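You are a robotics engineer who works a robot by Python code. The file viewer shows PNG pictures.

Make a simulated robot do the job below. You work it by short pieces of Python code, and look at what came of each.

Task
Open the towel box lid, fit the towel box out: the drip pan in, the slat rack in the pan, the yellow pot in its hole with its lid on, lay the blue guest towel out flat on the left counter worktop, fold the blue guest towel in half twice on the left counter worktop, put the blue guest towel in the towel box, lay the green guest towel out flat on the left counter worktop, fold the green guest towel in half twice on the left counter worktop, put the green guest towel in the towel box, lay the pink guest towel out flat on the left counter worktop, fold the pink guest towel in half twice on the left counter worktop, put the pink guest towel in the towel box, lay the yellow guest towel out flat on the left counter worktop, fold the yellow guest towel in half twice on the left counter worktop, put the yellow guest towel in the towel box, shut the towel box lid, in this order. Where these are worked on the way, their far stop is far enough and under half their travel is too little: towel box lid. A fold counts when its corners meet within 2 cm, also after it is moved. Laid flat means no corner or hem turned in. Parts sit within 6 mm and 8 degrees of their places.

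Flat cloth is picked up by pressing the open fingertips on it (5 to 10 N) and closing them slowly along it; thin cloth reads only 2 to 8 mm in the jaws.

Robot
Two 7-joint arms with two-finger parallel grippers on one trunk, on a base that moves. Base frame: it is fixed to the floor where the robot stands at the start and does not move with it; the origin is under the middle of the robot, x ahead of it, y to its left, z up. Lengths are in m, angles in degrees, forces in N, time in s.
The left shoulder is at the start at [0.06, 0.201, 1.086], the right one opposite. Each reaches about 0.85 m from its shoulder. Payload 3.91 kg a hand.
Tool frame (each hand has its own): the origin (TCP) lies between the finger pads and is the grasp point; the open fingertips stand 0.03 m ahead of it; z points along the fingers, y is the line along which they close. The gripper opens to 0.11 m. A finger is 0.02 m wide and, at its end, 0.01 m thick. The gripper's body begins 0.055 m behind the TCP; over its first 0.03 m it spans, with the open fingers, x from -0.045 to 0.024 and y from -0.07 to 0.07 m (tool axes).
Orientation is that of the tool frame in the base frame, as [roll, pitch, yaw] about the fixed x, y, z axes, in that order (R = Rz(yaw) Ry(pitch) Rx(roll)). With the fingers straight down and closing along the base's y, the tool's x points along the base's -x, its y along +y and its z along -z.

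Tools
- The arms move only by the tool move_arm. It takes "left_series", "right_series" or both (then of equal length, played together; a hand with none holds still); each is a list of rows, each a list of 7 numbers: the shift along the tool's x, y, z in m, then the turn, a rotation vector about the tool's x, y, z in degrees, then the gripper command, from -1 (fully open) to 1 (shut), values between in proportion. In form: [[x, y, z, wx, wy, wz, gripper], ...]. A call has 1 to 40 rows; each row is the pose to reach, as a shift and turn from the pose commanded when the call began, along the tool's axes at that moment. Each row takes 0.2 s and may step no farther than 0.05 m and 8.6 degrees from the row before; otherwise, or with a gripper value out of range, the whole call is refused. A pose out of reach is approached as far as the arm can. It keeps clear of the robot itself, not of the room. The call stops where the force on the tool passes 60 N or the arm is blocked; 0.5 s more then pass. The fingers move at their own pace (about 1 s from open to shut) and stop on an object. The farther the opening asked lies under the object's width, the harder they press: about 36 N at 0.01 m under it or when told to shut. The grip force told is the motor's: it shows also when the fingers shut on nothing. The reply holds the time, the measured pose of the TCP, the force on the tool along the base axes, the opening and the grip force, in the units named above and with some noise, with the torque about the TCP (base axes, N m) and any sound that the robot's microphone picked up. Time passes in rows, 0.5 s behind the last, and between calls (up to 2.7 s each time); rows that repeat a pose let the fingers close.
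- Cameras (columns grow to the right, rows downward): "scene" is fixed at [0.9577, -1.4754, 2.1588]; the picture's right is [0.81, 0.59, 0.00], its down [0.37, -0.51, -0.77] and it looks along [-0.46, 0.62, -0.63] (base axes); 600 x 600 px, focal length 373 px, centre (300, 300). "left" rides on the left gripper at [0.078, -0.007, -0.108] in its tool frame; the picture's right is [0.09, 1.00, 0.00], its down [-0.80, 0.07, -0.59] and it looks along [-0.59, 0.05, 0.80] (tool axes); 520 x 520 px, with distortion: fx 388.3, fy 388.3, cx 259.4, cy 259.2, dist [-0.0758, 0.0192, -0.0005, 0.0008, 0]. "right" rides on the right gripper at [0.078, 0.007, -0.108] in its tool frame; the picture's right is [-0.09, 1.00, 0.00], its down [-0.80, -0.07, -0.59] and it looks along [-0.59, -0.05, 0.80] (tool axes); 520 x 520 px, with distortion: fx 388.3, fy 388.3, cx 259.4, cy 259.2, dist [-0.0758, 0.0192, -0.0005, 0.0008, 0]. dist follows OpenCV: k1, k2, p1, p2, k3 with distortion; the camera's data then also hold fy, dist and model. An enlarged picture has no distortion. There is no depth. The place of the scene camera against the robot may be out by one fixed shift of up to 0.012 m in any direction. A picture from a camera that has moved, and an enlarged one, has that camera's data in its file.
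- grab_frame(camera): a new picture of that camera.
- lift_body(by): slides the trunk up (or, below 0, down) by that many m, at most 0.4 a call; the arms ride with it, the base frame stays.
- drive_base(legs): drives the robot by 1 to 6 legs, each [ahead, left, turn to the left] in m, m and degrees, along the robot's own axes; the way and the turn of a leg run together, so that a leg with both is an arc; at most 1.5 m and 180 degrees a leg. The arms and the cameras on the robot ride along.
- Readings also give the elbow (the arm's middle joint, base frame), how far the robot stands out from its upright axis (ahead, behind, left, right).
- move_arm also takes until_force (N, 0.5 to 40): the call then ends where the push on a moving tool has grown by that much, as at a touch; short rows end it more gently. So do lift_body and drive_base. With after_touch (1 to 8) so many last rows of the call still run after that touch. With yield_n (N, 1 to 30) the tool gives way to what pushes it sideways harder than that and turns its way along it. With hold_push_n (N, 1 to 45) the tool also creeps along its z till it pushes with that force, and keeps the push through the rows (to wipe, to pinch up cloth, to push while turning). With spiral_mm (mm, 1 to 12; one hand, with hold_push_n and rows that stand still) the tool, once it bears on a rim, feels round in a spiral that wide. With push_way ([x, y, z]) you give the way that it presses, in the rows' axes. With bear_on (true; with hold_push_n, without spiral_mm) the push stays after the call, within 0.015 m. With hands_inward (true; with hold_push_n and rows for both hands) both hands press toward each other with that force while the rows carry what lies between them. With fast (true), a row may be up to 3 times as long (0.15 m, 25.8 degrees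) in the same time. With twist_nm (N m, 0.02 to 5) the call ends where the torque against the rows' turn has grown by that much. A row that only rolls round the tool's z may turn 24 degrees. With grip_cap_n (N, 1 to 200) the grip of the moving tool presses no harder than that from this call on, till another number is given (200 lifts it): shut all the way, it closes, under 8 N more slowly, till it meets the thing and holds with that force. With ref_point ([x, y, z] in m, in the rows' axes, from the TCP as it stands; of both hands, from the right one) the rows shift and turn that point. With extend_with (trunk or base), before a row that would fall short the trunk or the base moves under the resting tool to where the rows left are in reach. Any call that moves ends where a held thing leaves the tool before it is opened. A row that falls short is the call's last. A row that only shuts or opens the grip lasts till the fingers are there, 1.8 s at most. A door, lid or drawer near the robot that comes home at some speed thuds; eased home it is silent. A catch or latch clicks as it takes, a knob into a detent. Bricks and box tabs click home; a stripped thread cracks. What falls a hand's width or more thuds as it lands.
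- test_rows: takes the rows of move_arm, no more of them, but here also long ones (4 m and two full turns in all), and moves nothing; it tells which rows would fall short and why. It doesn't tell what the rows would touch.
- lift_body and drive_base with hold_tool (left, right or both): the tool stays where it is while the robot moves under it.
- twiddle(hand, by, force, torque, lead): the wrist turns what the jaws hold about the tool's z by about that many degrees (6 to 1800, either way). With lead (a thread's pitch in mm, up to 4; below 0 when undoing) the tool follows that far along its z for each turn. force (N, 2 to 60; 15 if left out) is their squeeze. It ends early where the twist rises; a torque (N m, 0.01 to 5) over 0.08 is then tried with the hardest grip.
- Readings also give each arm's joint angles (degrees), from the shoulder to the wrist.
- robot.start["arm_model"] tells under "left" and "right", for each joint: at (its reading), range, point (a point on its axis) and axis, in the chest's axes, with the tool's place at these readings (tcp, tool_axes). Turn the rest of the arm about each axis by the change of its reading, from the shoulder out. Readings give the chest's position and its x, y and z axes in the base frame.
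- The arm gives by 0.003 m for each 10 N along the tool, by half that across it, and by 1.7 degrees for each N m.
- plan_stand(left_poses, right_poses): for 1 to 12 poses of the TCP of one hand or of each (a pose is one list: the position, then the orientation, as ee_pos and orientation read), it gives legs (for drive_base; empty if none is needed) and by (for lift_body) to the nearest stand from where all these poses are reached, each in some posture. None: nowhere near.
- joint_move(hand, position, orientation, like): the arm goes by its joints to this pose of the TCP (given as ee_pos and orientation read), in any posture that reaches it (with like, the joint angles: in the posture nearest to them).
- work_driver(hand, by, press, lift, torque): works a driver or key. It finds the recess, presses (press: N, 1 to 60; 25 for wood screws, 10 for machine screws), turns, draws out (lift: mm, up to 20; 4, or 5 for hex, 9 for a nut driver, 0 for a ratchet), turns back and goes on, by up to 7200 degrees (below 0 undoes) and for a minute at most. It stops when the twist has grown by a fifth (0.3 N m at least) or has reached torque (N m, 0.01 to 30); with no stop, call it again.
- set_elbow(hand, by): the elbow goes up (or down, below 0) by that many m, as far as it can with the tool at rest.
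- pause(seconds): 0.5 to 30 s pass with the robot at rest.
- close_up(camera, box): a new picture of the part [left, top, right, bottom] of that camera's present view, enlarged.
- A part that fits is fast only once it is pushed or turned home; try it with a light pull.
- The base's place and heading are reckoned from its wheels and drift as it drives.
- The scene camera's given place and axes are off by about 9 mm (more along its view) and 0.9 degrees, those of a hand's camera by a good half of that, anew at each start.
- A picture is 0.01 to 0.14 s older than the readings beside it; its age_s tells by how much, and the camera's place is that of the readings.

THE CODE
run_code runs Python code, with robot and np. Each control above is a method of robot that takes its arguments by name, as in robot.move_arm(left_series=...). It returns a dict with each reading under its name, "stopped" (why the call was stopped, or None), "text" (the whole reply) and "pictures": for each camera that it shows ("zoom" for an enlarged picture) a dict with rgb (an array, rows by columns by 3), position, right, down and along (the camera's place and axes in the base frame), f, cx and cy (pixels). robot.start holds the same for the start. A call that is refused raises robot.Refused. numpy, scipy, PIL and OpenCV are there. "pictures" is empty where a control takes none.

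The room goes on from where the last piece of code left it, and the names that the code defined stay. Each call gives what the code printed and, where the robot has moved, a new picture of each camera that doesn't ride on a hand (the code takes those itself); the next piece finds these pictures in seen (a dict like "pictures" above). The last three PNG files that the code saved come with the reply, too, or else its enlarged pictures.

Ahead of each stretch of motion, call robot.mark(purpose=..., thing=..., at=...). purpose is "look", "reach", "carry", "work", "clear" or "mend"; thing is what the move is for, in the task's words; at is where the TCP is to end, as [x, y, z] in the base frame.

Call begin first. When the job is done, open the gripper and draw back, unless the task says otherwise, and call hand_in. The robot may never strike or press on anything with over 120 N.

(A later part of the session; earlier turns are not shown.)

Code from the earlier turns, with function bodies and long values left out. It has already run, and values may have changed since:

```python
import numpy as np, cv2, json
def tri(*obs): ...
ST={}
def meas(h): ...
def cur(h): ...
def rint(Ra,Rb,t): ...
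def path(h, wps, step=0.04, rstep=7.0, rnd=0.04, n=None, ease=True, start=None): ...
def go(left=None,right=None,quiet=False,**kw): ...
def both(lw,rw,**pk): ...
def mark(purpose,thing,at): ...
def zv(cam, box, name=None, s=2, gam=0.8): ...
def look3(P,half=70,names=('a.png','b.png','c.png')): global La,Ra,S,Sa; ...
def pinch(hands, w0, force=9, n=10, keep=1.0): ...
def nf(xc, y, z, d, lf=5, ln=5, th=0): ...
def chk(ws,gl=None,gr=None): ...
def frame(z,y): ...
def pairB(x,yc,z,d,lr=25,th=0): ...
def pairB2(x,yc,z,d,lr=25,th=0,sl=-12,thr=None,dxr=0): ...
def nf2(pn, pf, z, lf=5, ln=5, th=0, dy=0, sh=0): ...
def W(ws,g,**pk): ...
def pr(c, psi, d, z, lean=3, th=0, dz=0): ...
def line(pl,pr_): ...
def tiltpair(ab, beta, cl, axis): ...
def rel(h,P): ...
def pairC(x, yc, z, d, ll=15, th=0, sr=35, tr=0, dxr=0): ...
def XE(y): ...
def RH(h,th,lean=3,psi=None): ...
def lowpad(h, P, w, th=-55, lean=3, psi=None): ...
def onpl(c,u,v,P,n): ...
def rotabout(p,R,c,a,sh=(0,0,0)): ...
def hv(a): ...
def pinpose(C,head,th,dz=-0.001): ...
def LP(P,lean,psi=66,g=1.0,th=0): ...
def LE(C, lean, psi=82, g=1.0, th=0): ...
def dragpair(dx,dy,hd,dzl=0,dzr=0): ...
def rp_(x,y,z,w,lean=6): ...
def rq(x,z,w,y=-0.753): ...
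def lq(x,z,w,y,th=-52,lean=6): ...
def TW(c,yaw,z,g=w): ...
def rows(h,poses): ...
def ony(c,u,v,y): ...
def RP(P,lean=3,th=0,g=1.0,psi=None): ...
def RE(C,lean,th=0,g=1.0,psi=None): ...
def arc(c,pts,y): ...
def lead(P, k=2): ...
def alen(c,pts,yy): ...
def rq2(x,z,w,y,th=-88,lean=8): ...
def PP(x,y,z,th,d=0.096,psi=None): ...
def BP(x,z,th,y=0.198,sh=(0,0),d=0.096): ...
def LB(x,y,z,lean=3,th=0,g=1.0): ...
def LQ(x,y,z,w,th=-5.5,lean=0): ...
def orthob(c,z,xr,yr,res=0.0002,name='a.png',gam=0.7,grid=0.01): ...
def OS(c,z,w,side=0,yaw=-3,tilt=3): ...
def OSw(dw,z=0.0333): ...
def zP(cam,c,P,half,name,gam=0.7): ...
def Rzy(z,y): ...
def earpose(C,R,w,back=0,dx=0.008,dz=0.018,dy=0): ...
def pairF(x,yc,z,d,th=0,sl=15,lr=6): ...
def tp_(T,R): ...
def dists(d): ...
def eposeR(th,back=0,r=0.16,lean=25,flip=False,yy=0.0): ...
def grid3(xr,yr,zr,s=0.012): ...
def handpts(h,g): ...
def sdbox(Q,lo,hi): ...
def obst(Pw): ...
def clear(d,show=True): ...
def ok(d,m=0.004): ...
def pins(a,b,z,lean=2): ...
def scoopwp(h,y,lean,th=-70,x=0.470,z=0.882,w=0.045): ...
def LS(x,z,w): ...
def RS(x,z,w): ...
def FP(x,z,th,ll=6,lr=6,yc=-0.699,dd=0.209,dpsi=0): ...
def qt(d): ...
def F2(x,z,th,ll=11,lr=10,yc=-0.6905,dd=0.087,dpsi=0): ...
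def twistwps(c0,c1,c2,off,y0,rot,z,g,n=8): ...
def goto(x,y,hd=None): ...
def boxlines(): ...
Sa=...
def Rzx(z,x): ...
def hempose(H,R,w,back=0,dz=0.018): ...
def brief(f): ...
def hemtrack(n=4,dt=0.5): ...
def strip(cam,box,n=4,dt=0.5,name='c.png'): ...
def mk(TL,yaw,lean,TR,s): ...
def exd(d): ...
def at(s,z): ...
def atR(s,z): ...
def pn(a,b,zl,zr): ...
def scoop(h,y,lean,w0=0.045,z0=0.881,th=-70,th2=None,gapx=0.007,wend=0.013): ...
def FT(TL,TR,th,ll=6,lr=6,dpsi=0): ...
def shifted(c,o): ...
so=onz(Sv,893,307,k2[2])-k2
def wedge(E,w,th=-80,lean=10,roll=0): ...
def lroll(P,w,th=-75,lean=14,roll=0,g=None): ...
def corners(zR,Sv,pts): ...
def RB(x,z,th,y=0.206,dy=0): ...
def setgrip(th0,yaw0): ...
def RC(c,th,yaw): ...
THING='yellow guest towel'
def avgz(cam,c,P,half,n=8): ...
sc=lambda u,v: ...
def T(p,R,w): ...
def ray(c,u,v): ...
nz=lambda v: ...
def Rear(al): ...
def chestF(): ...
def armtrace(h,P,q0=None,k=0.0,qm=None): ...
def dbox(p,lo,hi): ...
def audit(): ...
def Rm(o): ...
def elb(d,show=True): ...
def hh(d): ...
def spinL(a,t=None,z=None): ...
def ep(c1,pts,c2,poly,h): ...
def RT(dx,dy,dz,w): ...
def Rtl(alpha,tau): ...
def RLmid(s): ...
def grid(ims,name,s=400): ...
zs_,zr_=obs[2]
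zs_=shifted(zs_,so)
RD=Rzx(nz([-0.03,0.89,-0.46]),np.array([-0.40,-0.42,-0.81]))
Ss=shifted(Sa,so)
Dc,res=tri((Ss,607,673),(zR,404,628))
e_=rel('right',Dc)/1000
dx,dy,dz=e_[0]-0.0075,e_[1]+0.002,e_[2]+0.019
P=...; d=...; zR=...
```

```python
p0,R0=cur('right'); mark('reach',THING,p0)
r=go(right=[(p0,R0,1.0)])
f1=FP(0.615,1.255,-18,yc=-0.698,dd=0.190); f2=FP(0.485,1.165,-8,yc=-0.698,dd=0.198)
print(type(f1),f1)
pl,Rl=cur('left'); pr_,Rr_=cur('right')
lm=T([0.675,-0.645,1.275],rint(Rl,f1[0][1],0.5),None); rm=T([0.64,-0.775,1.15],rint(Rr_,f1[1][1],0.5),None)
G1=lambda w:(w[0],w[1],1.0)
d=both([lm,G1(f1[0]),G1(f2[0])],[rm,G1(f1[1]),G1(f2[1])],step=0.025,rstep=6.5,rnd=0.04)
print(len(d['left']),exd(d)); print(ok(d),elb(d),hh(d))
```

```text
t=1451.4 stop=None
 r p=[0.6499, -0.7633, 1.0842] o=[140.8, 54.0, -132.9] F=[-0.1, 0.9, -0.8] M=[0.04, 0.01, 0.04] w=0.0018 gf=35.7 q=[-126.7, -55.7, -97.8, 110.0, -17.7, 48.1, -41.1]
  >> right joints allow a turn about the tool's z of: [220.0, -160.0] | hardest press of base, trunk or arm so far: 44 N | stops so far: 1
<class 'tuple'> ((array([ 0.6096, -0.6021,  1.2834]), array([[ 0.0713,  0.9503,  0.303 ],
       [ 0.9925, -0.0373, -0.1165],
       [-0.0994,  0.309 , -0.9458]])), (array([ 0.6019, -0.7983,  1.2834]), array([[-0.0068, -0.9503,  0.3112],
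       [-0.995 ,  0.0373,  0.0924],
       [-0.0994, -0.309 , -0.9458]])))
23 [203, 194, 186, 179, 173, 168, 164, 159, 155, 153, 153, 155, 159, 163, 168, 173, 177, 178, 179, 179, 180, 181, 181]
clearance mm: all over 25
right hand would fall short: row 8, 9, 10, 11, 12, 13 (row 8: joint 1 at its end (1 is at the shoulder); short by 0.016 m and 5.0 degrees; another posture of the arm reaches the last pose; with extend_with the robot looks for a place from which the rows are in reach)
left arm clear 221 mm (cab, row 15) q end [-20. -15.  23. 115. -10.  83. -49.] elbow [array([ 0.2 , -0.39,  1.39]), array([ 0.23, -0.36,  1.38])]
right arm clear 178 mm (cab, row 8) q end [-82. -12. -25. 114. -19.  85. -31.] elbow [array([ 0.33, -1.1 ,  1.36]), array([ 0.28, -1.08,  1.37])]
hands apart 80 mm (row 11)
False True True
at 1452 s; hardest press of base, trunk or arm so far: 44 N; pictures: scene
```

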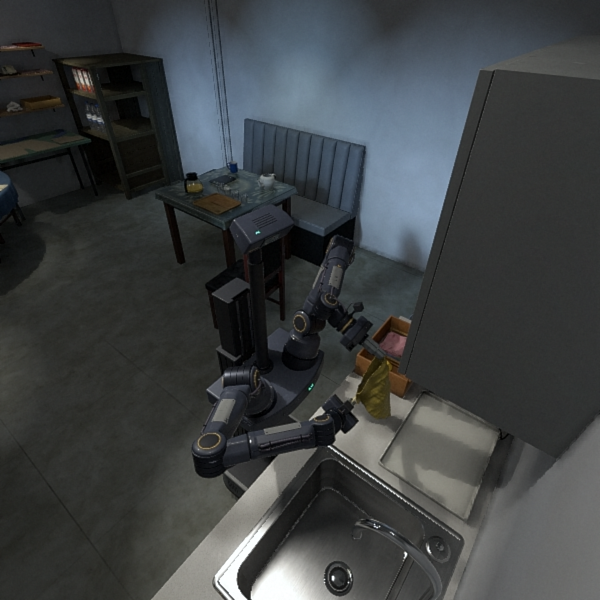

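```python
for xm,x1 in ((0.59,0.55),(0.57,0.52),(0.56,0.50)):
    f1=FP(x1,1.235,-18,yc=-0.70,dd=0.190)
    lm=T([xm+0.05,-0.65,1.275],rint(Rl,f1[0][1],0.5),None); rm=T([xm,-0.785,1.135],rint(Rr_,f1[1][1],0.5),None)
    d=both([lm,G1(f1[0]),G1(f2[0])],[rm,G1(f1[1]),G1(f2[1])],step=0.025,rstep=6.5,rnd=0.04)
    print(len(d['left']),exd(d)); g_=ok(d); print(g_,elb(d),hh(d))
    if g_: break
```

```text
21 [205, 199, 194, 190, 187, 184, 180, 176, 171, 167, 162, 160, 160, 163, 167, 170, 175, 178, 179, 181, 181]
clearance mm: all over 25
every row is in reach
left arm clear 278 mm (cab, row 9) q end [-20. -15.  22. 115. -10.  83. -49.] elbow [array([ 0.21, -0.38,  1.39]), array([ 0.23, -0.36,  1.38])]
right arm clear 227 mm (counter, row 0) q end [-68. -11. -13. 114. -17.  84. -34.] elbow [array([ 0.33, -1.1 ,  1.36]), array([ 0.27, -1.07,  1.38])]
hands apart 88 mm (row 12)
True True True
at 1452 s; hardest press of base, trunk or arm so far: 44 N; pictures: scene
```

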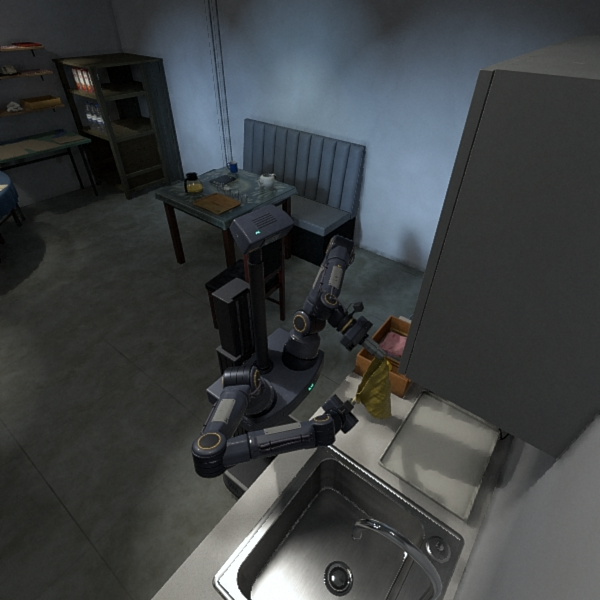

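```python
mark('carry',THING,f2[0][0])
r=go(**d); print(ST['left_elbow'],ST['right_elbow']); look3(np.array([0.485,-0.70,1.06]),50)
```

```text
t=1457.1 stop=None
 l p=[0.4841, -0.5939, 1.1947] o=[171.9, 5.7, 86.8] F=[0.2, 0.1, 0.8] M=[-0.01, -0.02, 0.0] w=0.0018 gf=35.7 q=[-2.3, -18.1, 35.6, 114.8, -5.8, 82.0, -54.9]
 r p=[0.4759, -0.7976, 1.1949] o=[-172.2, 6.2, -91.3] F=[0.0, 0.4, -0.1] M=[-0.04, 0.01, -0.03] w=0.0018 gf=36.0 q=[-105.2, -16.2, -42.3, 113.9, -23.7, 88.1, -23.8]
  >> left joints allow a turn about the tool's z of: [130.0, -190.0] | right joints allow a turn about the tool's z of: [200.0, -160.0] | hardest press of base, trunk or arm so far: 44 N | stops so far: 1
[0.209, -0.381, 1.386] [0.314, -1.098, 1.36]
at 1458 s; hardest press of base, trunk or arm so far: 44 N; pictures: scene, a.png, b.png, c.png
```

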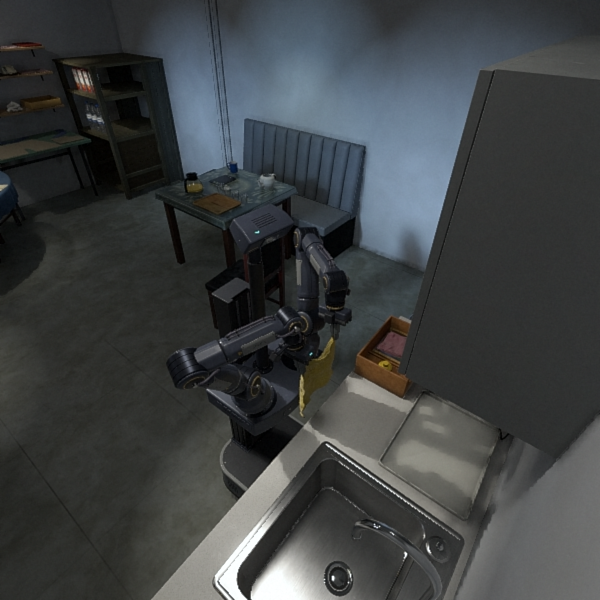

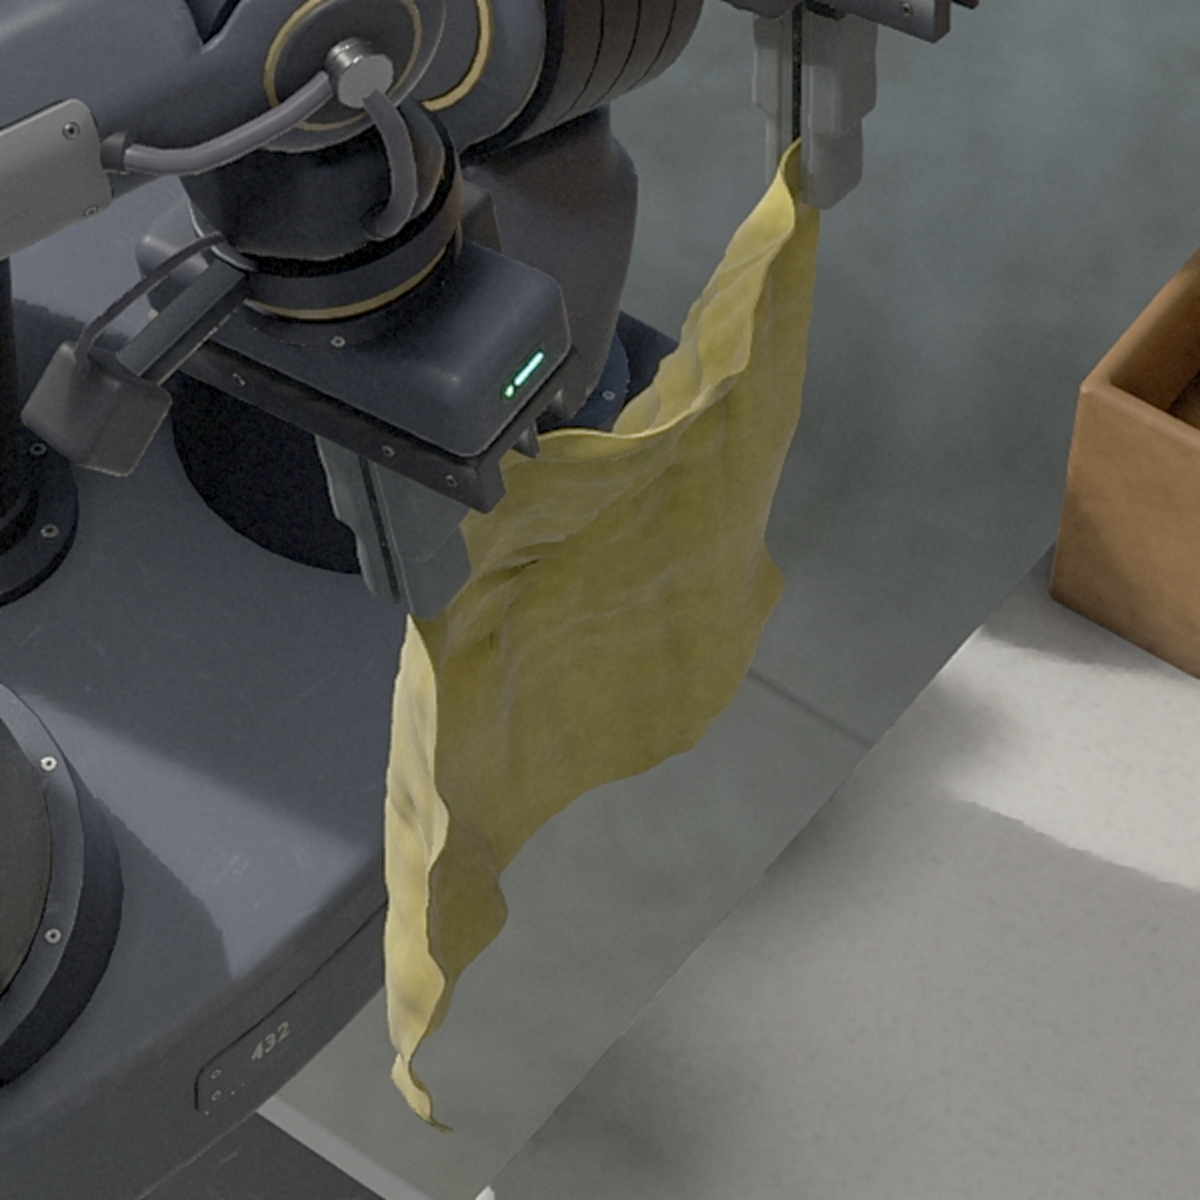

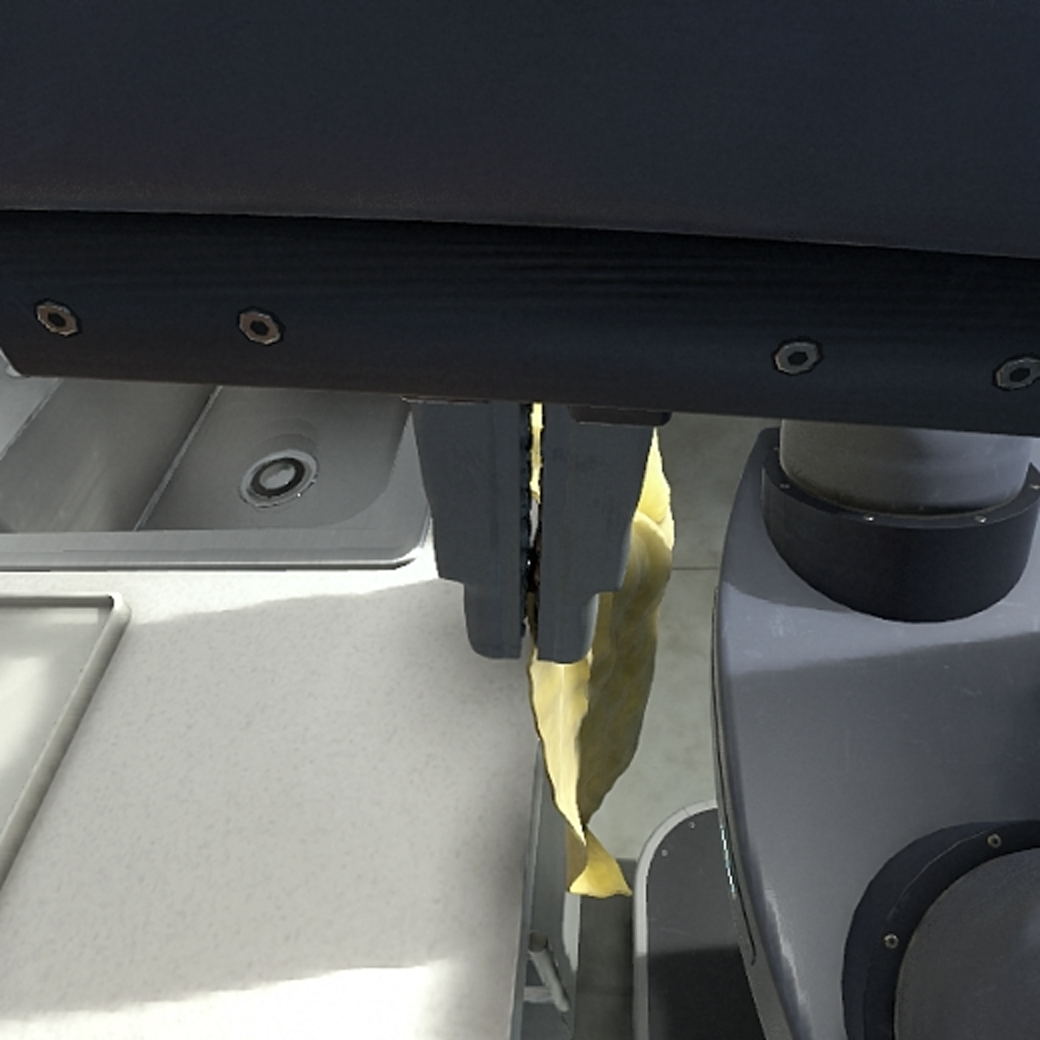

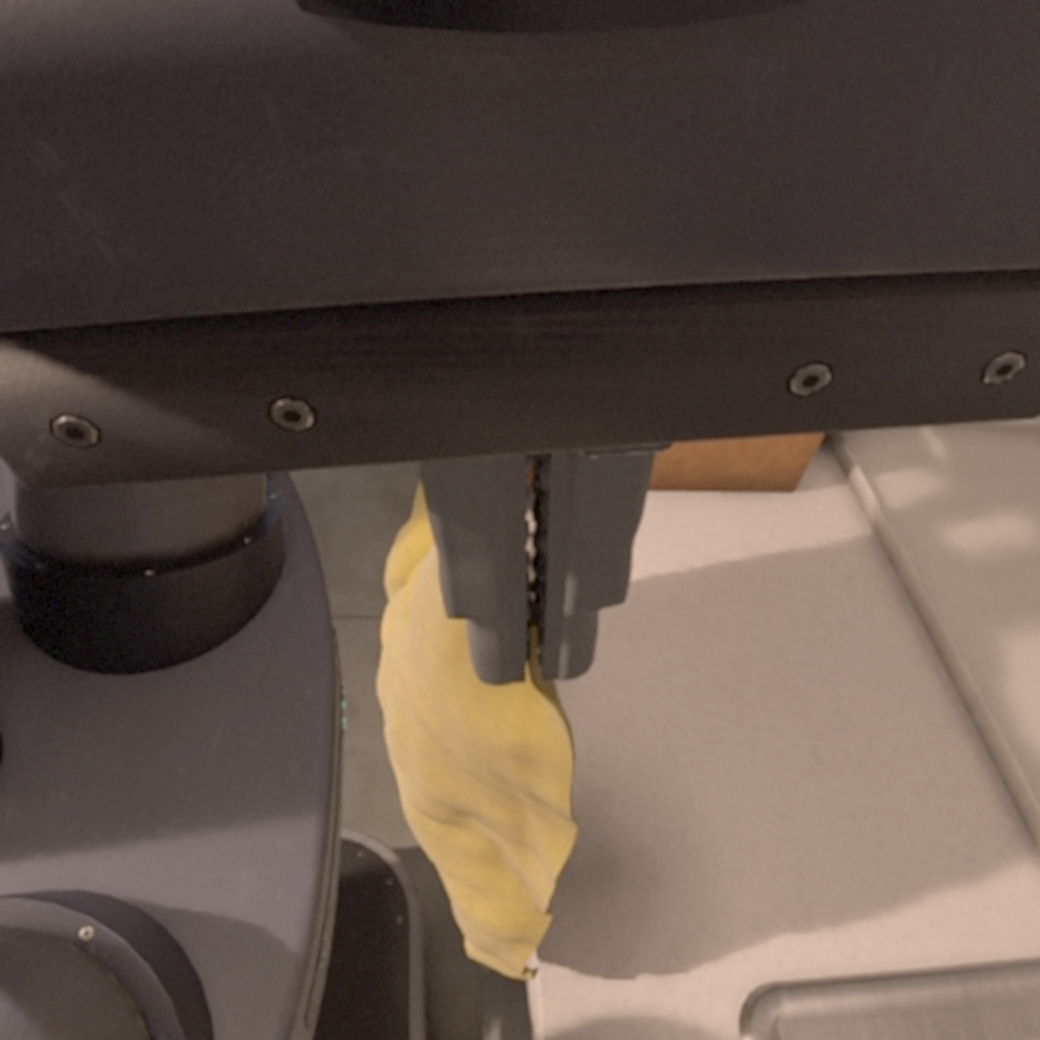

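```python
LAY=[FP(0.497,1.09,0,ll=5,yc=-0.696,dd=0.218),FP(0.55,1.045,8,ll=2,yc=-0.696,dd=0.220),FP(0.62,1.0,15,ll=-5,yc=-0.696,dd=0.222),FP(0.70,0.955,22,ll=-11,yc=-0.696,dd=0.224),FP(0.771,0.919,25,ll=-12,yc=-0.696,dd=0.225)]
d=W(LAY,1.0,step=0.025); print(len(d['left']),exd(d)); print(ok(d),elb(d))
d=W(LAY[:1],1.0,step=0.015); mark('work',THING,LAY[-1][0][0])
r=go(**d); look3(np.array([0.50,-0.70,1.0]),50)
```

```text
18 [185, 191, 197, 200, 202, 202, 202, 202, 202, 202, 203, 203, 203, 203, 203, 203, 204, 204]
clearance mm: l body-lid 16 (row 13), l fingers-counter 5 (row 17), l fingers-tray 13 (row 17), r fingers-counter 6 (row 17), r fingers-tray 15 (row 17)
every row is in reach
left arm clear 16 mm (lid, row 16) q end [-10.  65.   7.  53. -29.  97. -68.] elbow [array([ 0.62, -0.49,  1.22]), array([ 0.61, -0.51,  1.24])]
right arm clear 168 mm (counter, row 17) q end [-12.  62.  -8.  56.  -2.  89. -77.] elbow [array([ 0.58, -0.82,  1.25]), array([ 0.59, -0.91,  1.26])]
True True
t=1459.5 stop=None
 l p=[0.5007, -0.5826, 1.1198] o=[-180.0, 4.9, 87.8] F=[0.3, 0.1, 0.9] M=[-0.03, -0.02, 0.01] w=0.0018 gf=35.6 q=[0.5, -9.5, 32.2, 122.8, -8.3, 73.3, -56.2]
 r p=[0.4921, -0.8061, 1.1194] o=[-180.0, 6.2, -91.9] F=[-0.1, 0.5, -0.1] M=[-0.07, -0.05, -0.01] w=0.0018 gf=36.1 q=[-105.9, -11.7, -59.1, 122.1, -19.9, 75.5, -35.0]
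  >> left joints allow a turn about the tool's z of: [120.0, -270.0] | right joints allow a turn about the tool's z of: [210.0, -150.0] | hardest press of base, trunk or arm so far: 44 N | stops so far: 1
at 1460 s; hardest press of base, trunk or arm so far: 44 N; pictures: scene, a.png, b.png, c.png
```

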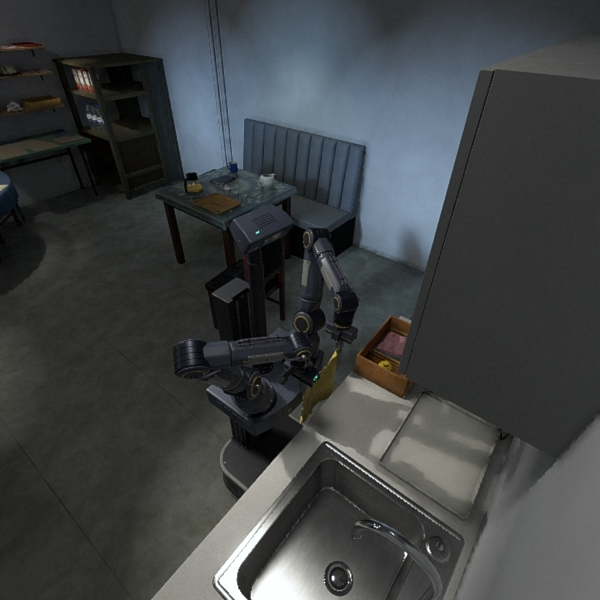

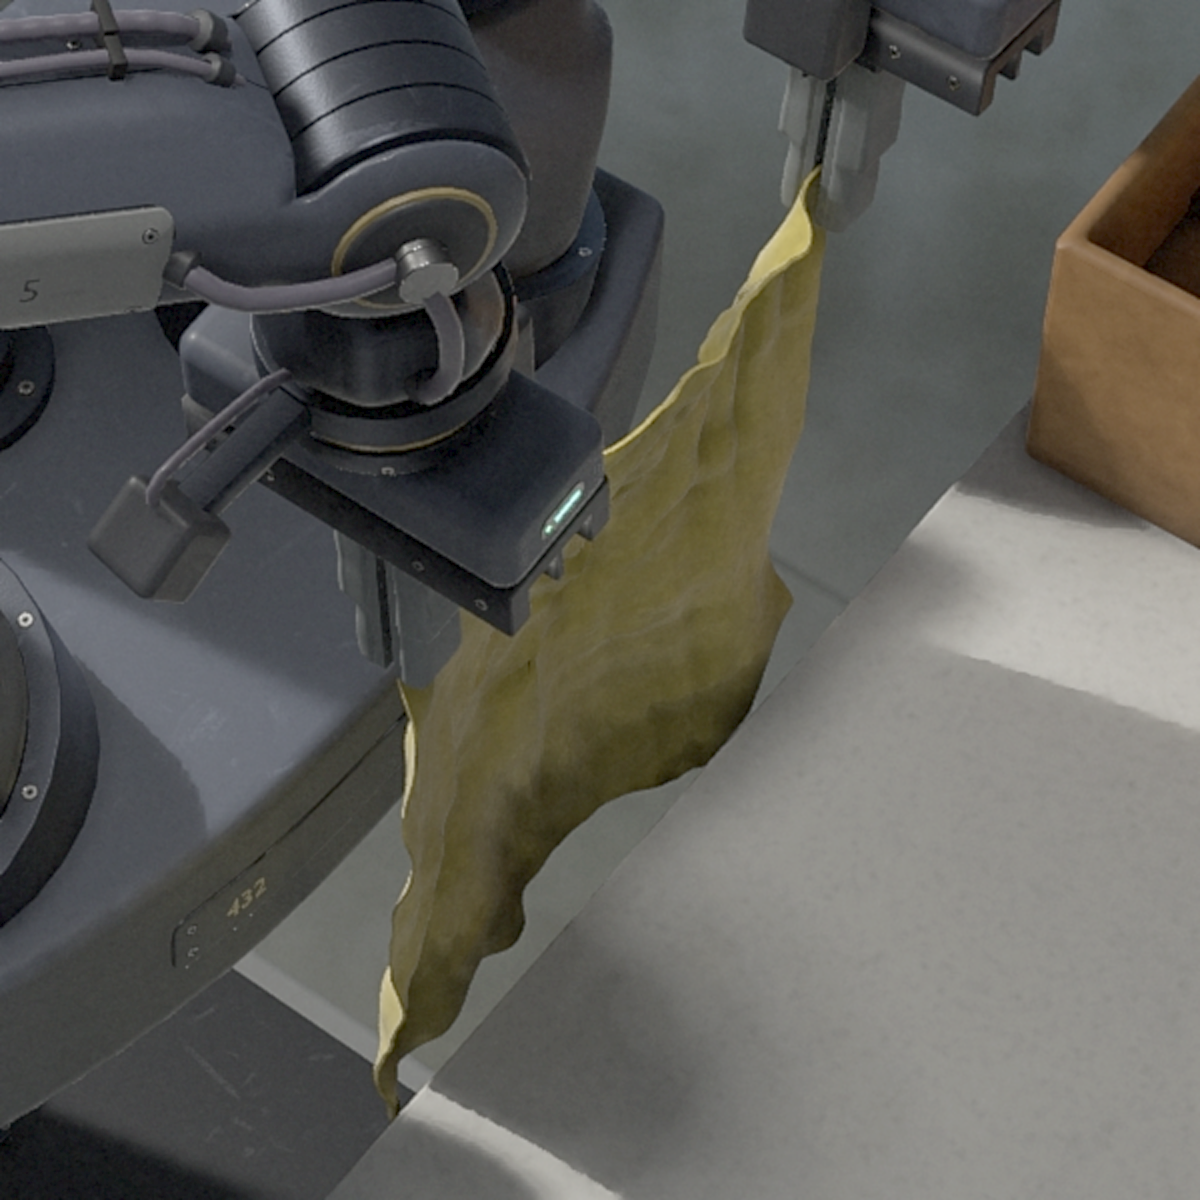

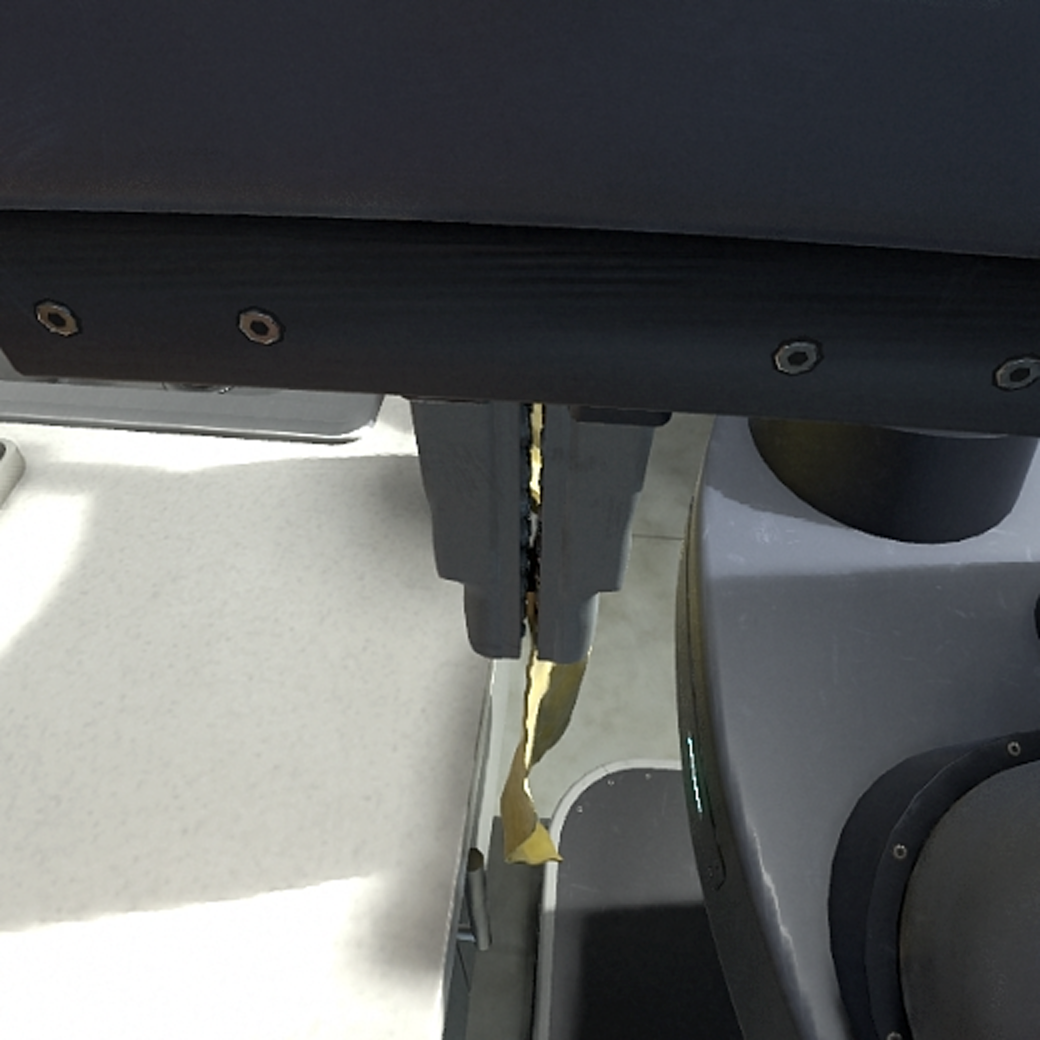

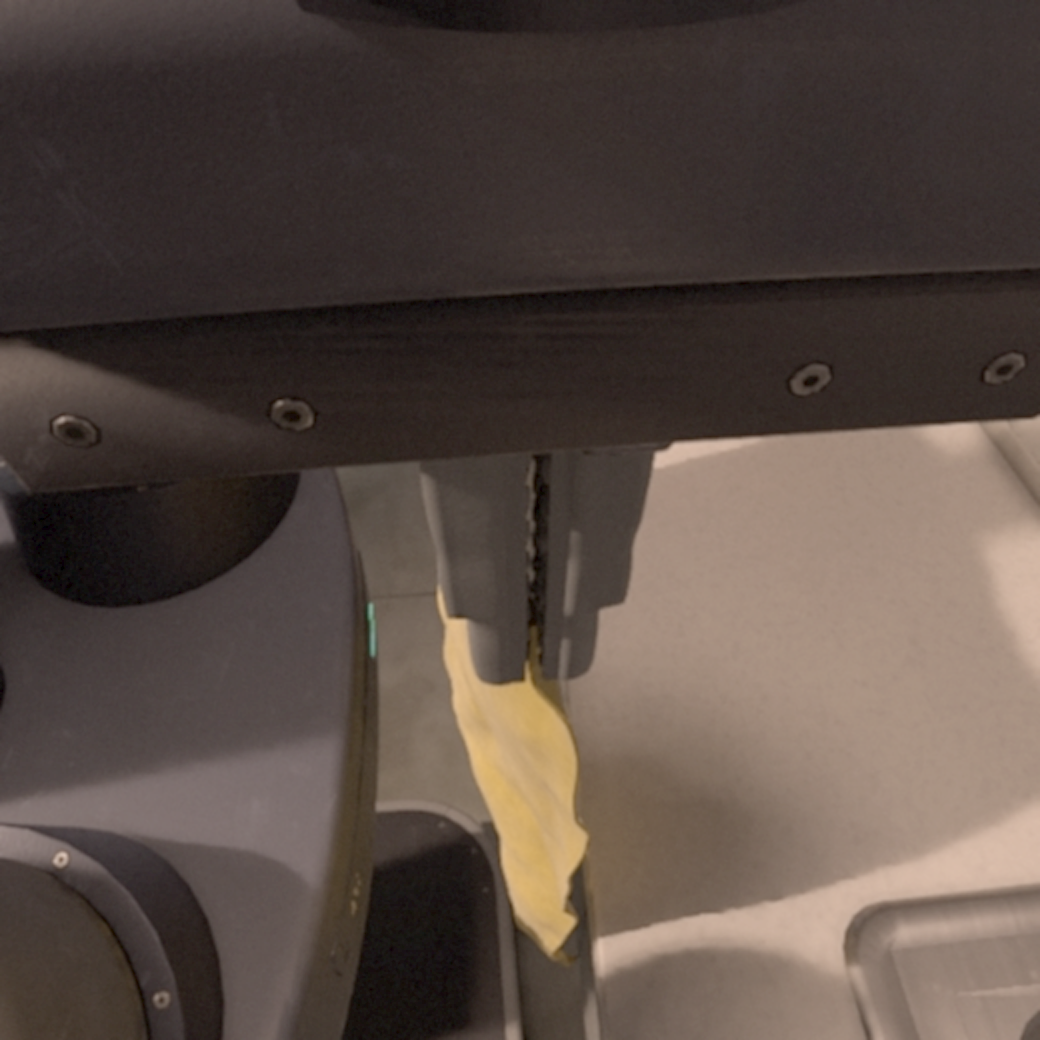

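```python
d=W(LAY[1:4],1.0,step=0.022); print(len(d['left'])); print(ok(d),elb(d))
r=go(**d); print(ST['left_elbow'],ST['right_elbow']); look3(np.array([0.60,-0.70,0.92]),50)
d=W(LAY[4:],1.0,step=0.015); print(ok(d),elb(d))
```

```text
13
clearance mm: l body-lid 16 (row 12)
every row is in reach
left arm clear 36 mm (lid, row 12) q end [ -9.  50.  12.  78. -29.  88. -59.] elbow [array([ 0.57, -0.45,  1.29]), array([ 0.56, -0.47,  1.31])]
right arm clear 209 mm (counter, row 12) q end [-22.  47. -17.  80.   3.  78. -78.] elbow [array([ 0.51, -0.81,  1.33]), array([ 0.52, -0.9 ,  1.34])]
True True
t=1463.4 stop=None
 l p=[0.7153, -0.5956, 0.9822] o=[-157.8, -10.3, 83.8] F=[0.1, -0.3, 0.6] M=[-0.01, -0.07, 0.0] w=0.0018 gf=36.1 q=[-3.5, 50.2, 22.1, 78.8, -34.8, 90.4, -53.5]
 r p=[0.706, -0.817, 0.982] o=[157.8, 5.8, -94.5] F=[-0.3, 0.8, 0.1] M=[-0.08, -0.08, 0.06] w=0.0018 gf=36.0 q=[-39.8, 54.8, -48.4, 81.2, 25.1, 82.1, -95.3]
  >> left joints allow a turn about the tool's z of: [130.0, -300.0] | right joints allow a turn about the tool's z of: [290.0, -140.0] | hardest press of base, trunk or arm so far: 44 N | stops so far: 1
[0.572, -0.448, 1.295] [0.512, -0.809, 1.33]
clearance mm: l body-lid 17 (row 0), l fingers-counter 5 (row 6), l fingers-tray 13 (row 6), r fingers-counter 6 (row 6), r fingers-tray 15 (row 6)
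every row is in reach
left arm clear 15 mm (lid, row 5) q end [ -9.  65.  11.  54. -31.  97. -66.] elbow [array([ 0.62, -0.49,  1.22]), array([ 0.61, -0.5 ,  1.24])]
right arm clear 168 mm (counter, row 6) q end [-18.  63. -21.  57.   8.  89. -82.] elbow [array([ 0.58, -0.82,  1.25]), array([ 0.58, -0.88,  1.26])]
True True
at 1464 s; hardest press of base, trunk or arm so far: 44 N; pictures: scene, a.png, b.png, c.png
```

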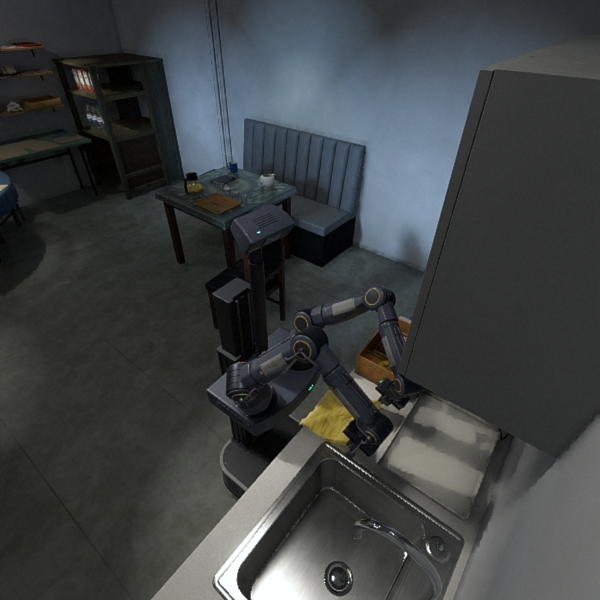

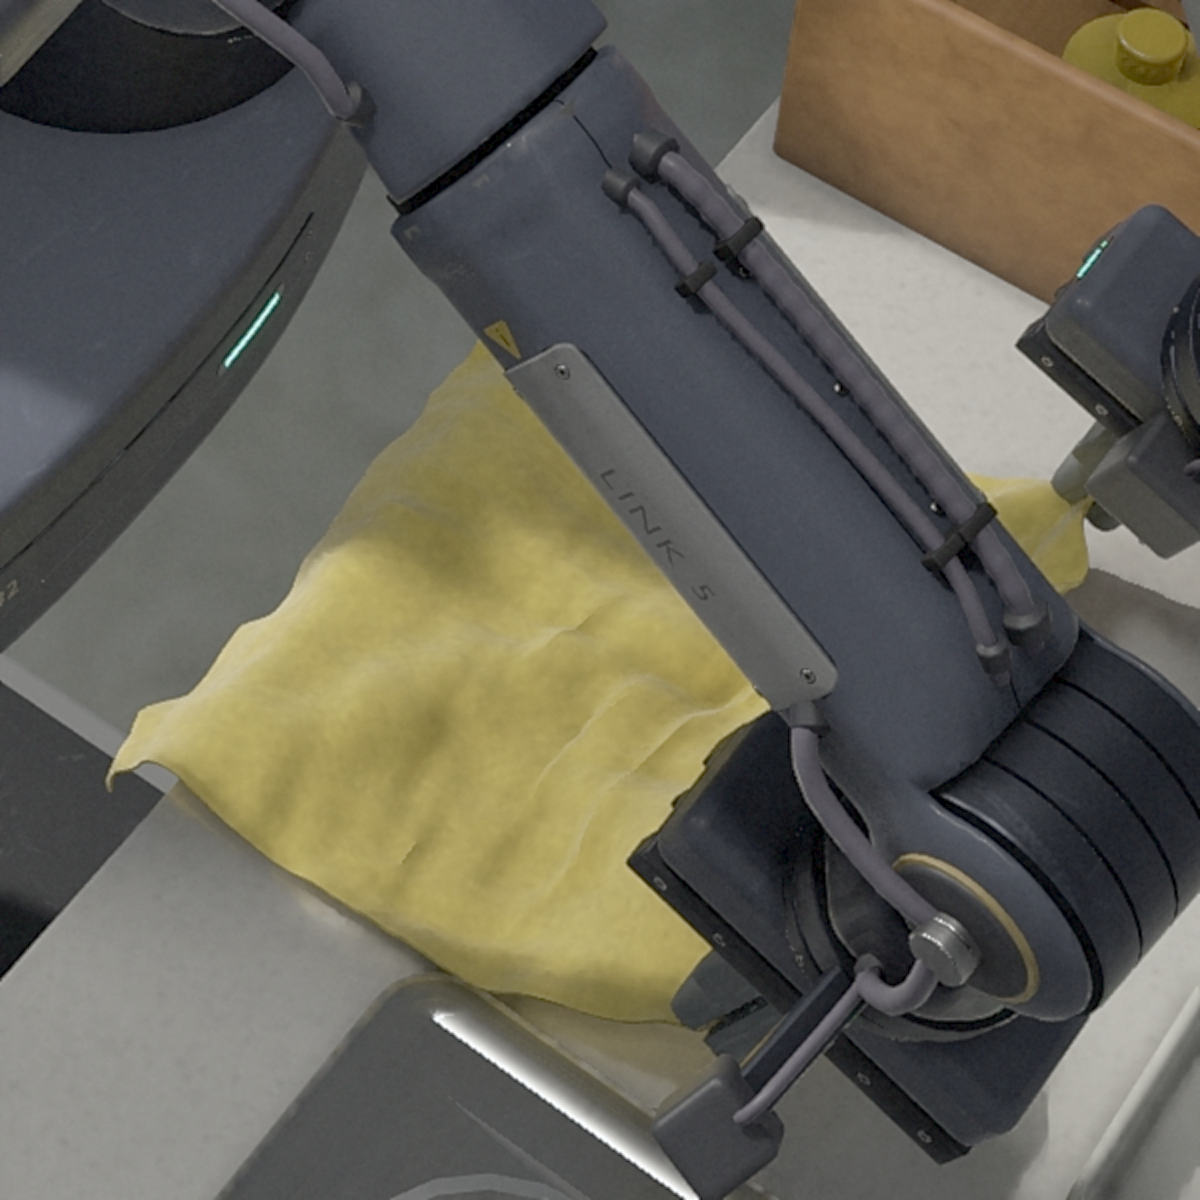

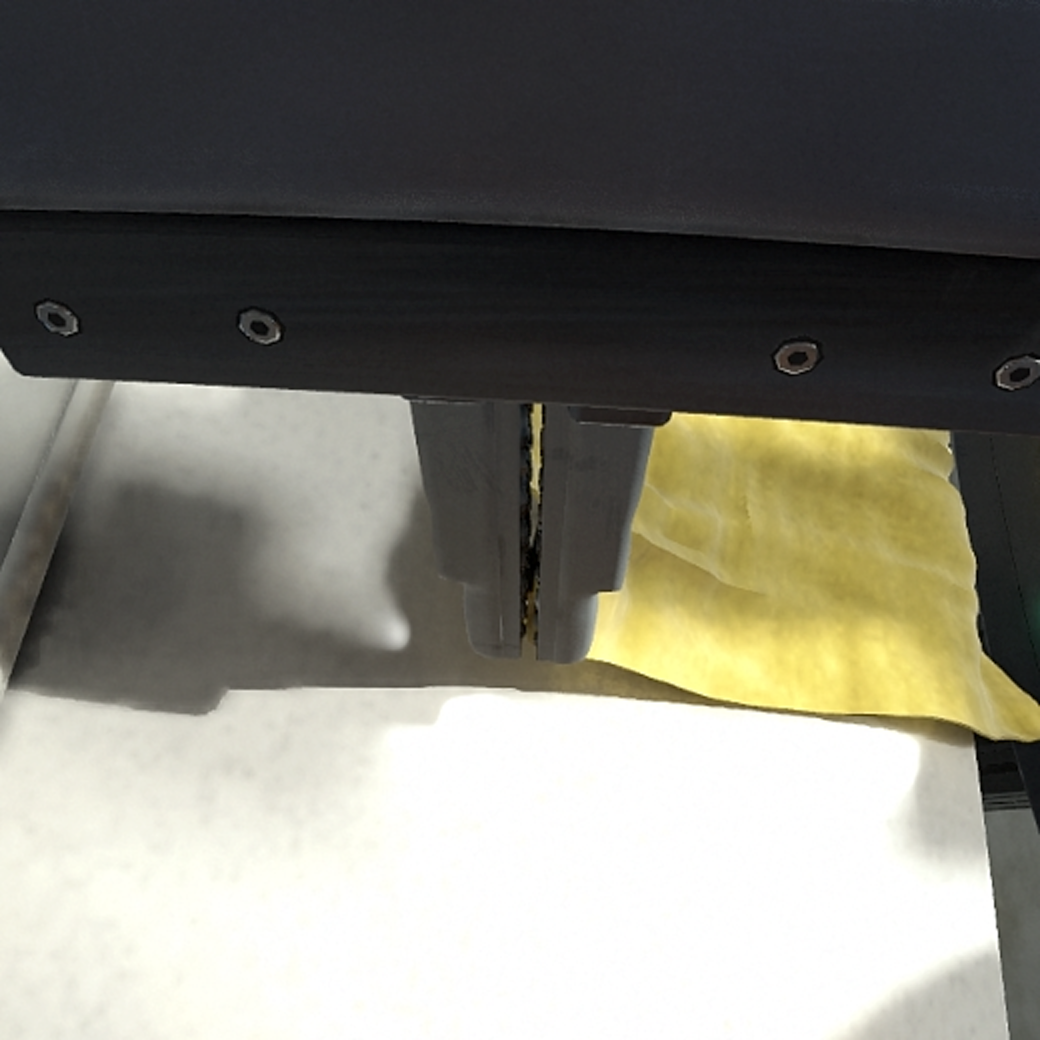

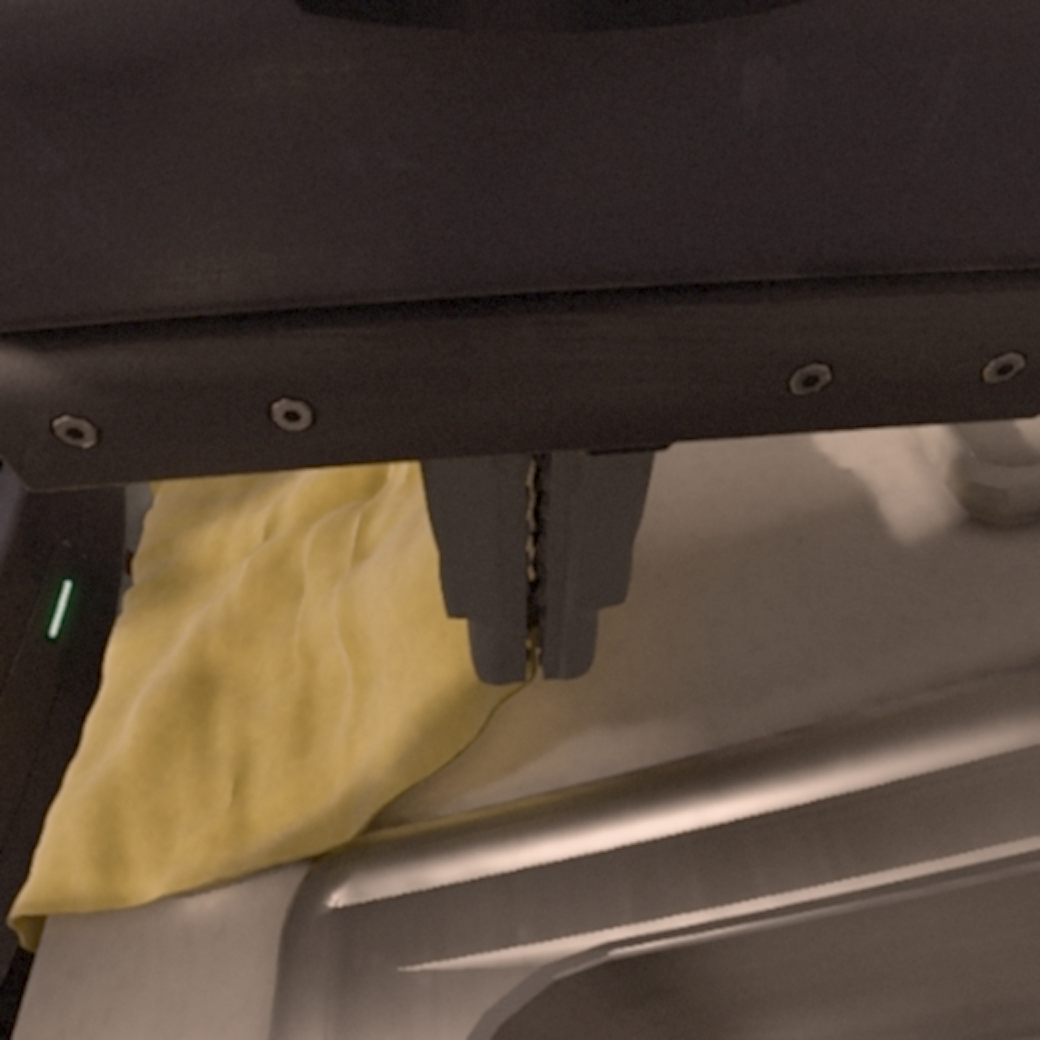

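```python
r=go(**d); print(ST['left_elbow'],ST['right_elbow']); look3(np.array([0.65,-0.70,0.92]),50)
```

```text
t=1466.6 stop=None
 l p=[0.7867, -0.5995, 0.946] o=[-154.3, -10.9, 82.8] F=[0.1, -0.1, 1.0] M=[-0.04, -0.1, 0.03] w=0.0018 gf=36.3 q=[-5.2, 65.5, 19.0, 54.7, -37.3, 99.1, -62.5]
 r p=[0.7775, -0.8199, 0.9453] o=[154.8, 5.4, -94.7] F=[-0.7, 0.9, 0.1] M=[-0.09, -0.14, 0.06] w=0.0018 gf=35.2 q=[-28.1, 67.9, -45.1, 58.2, 27.6, 91.5, -93.2]
  >> left joints allow a turn about the tool's z of: [120.0, -270.0] | right joints allow a turn about the tool's z of: [280.0, -100.0] | hardest press of base, trunk or arm so far: 44 N | stops so far: 1
[0.617, -0.487, 1.229] [0.576, -0.816, 1.257]
at 1467 s; hardest press of base, trunk or arm so far: 44 N; pictures: scene, a.png, b.png, c.png
```

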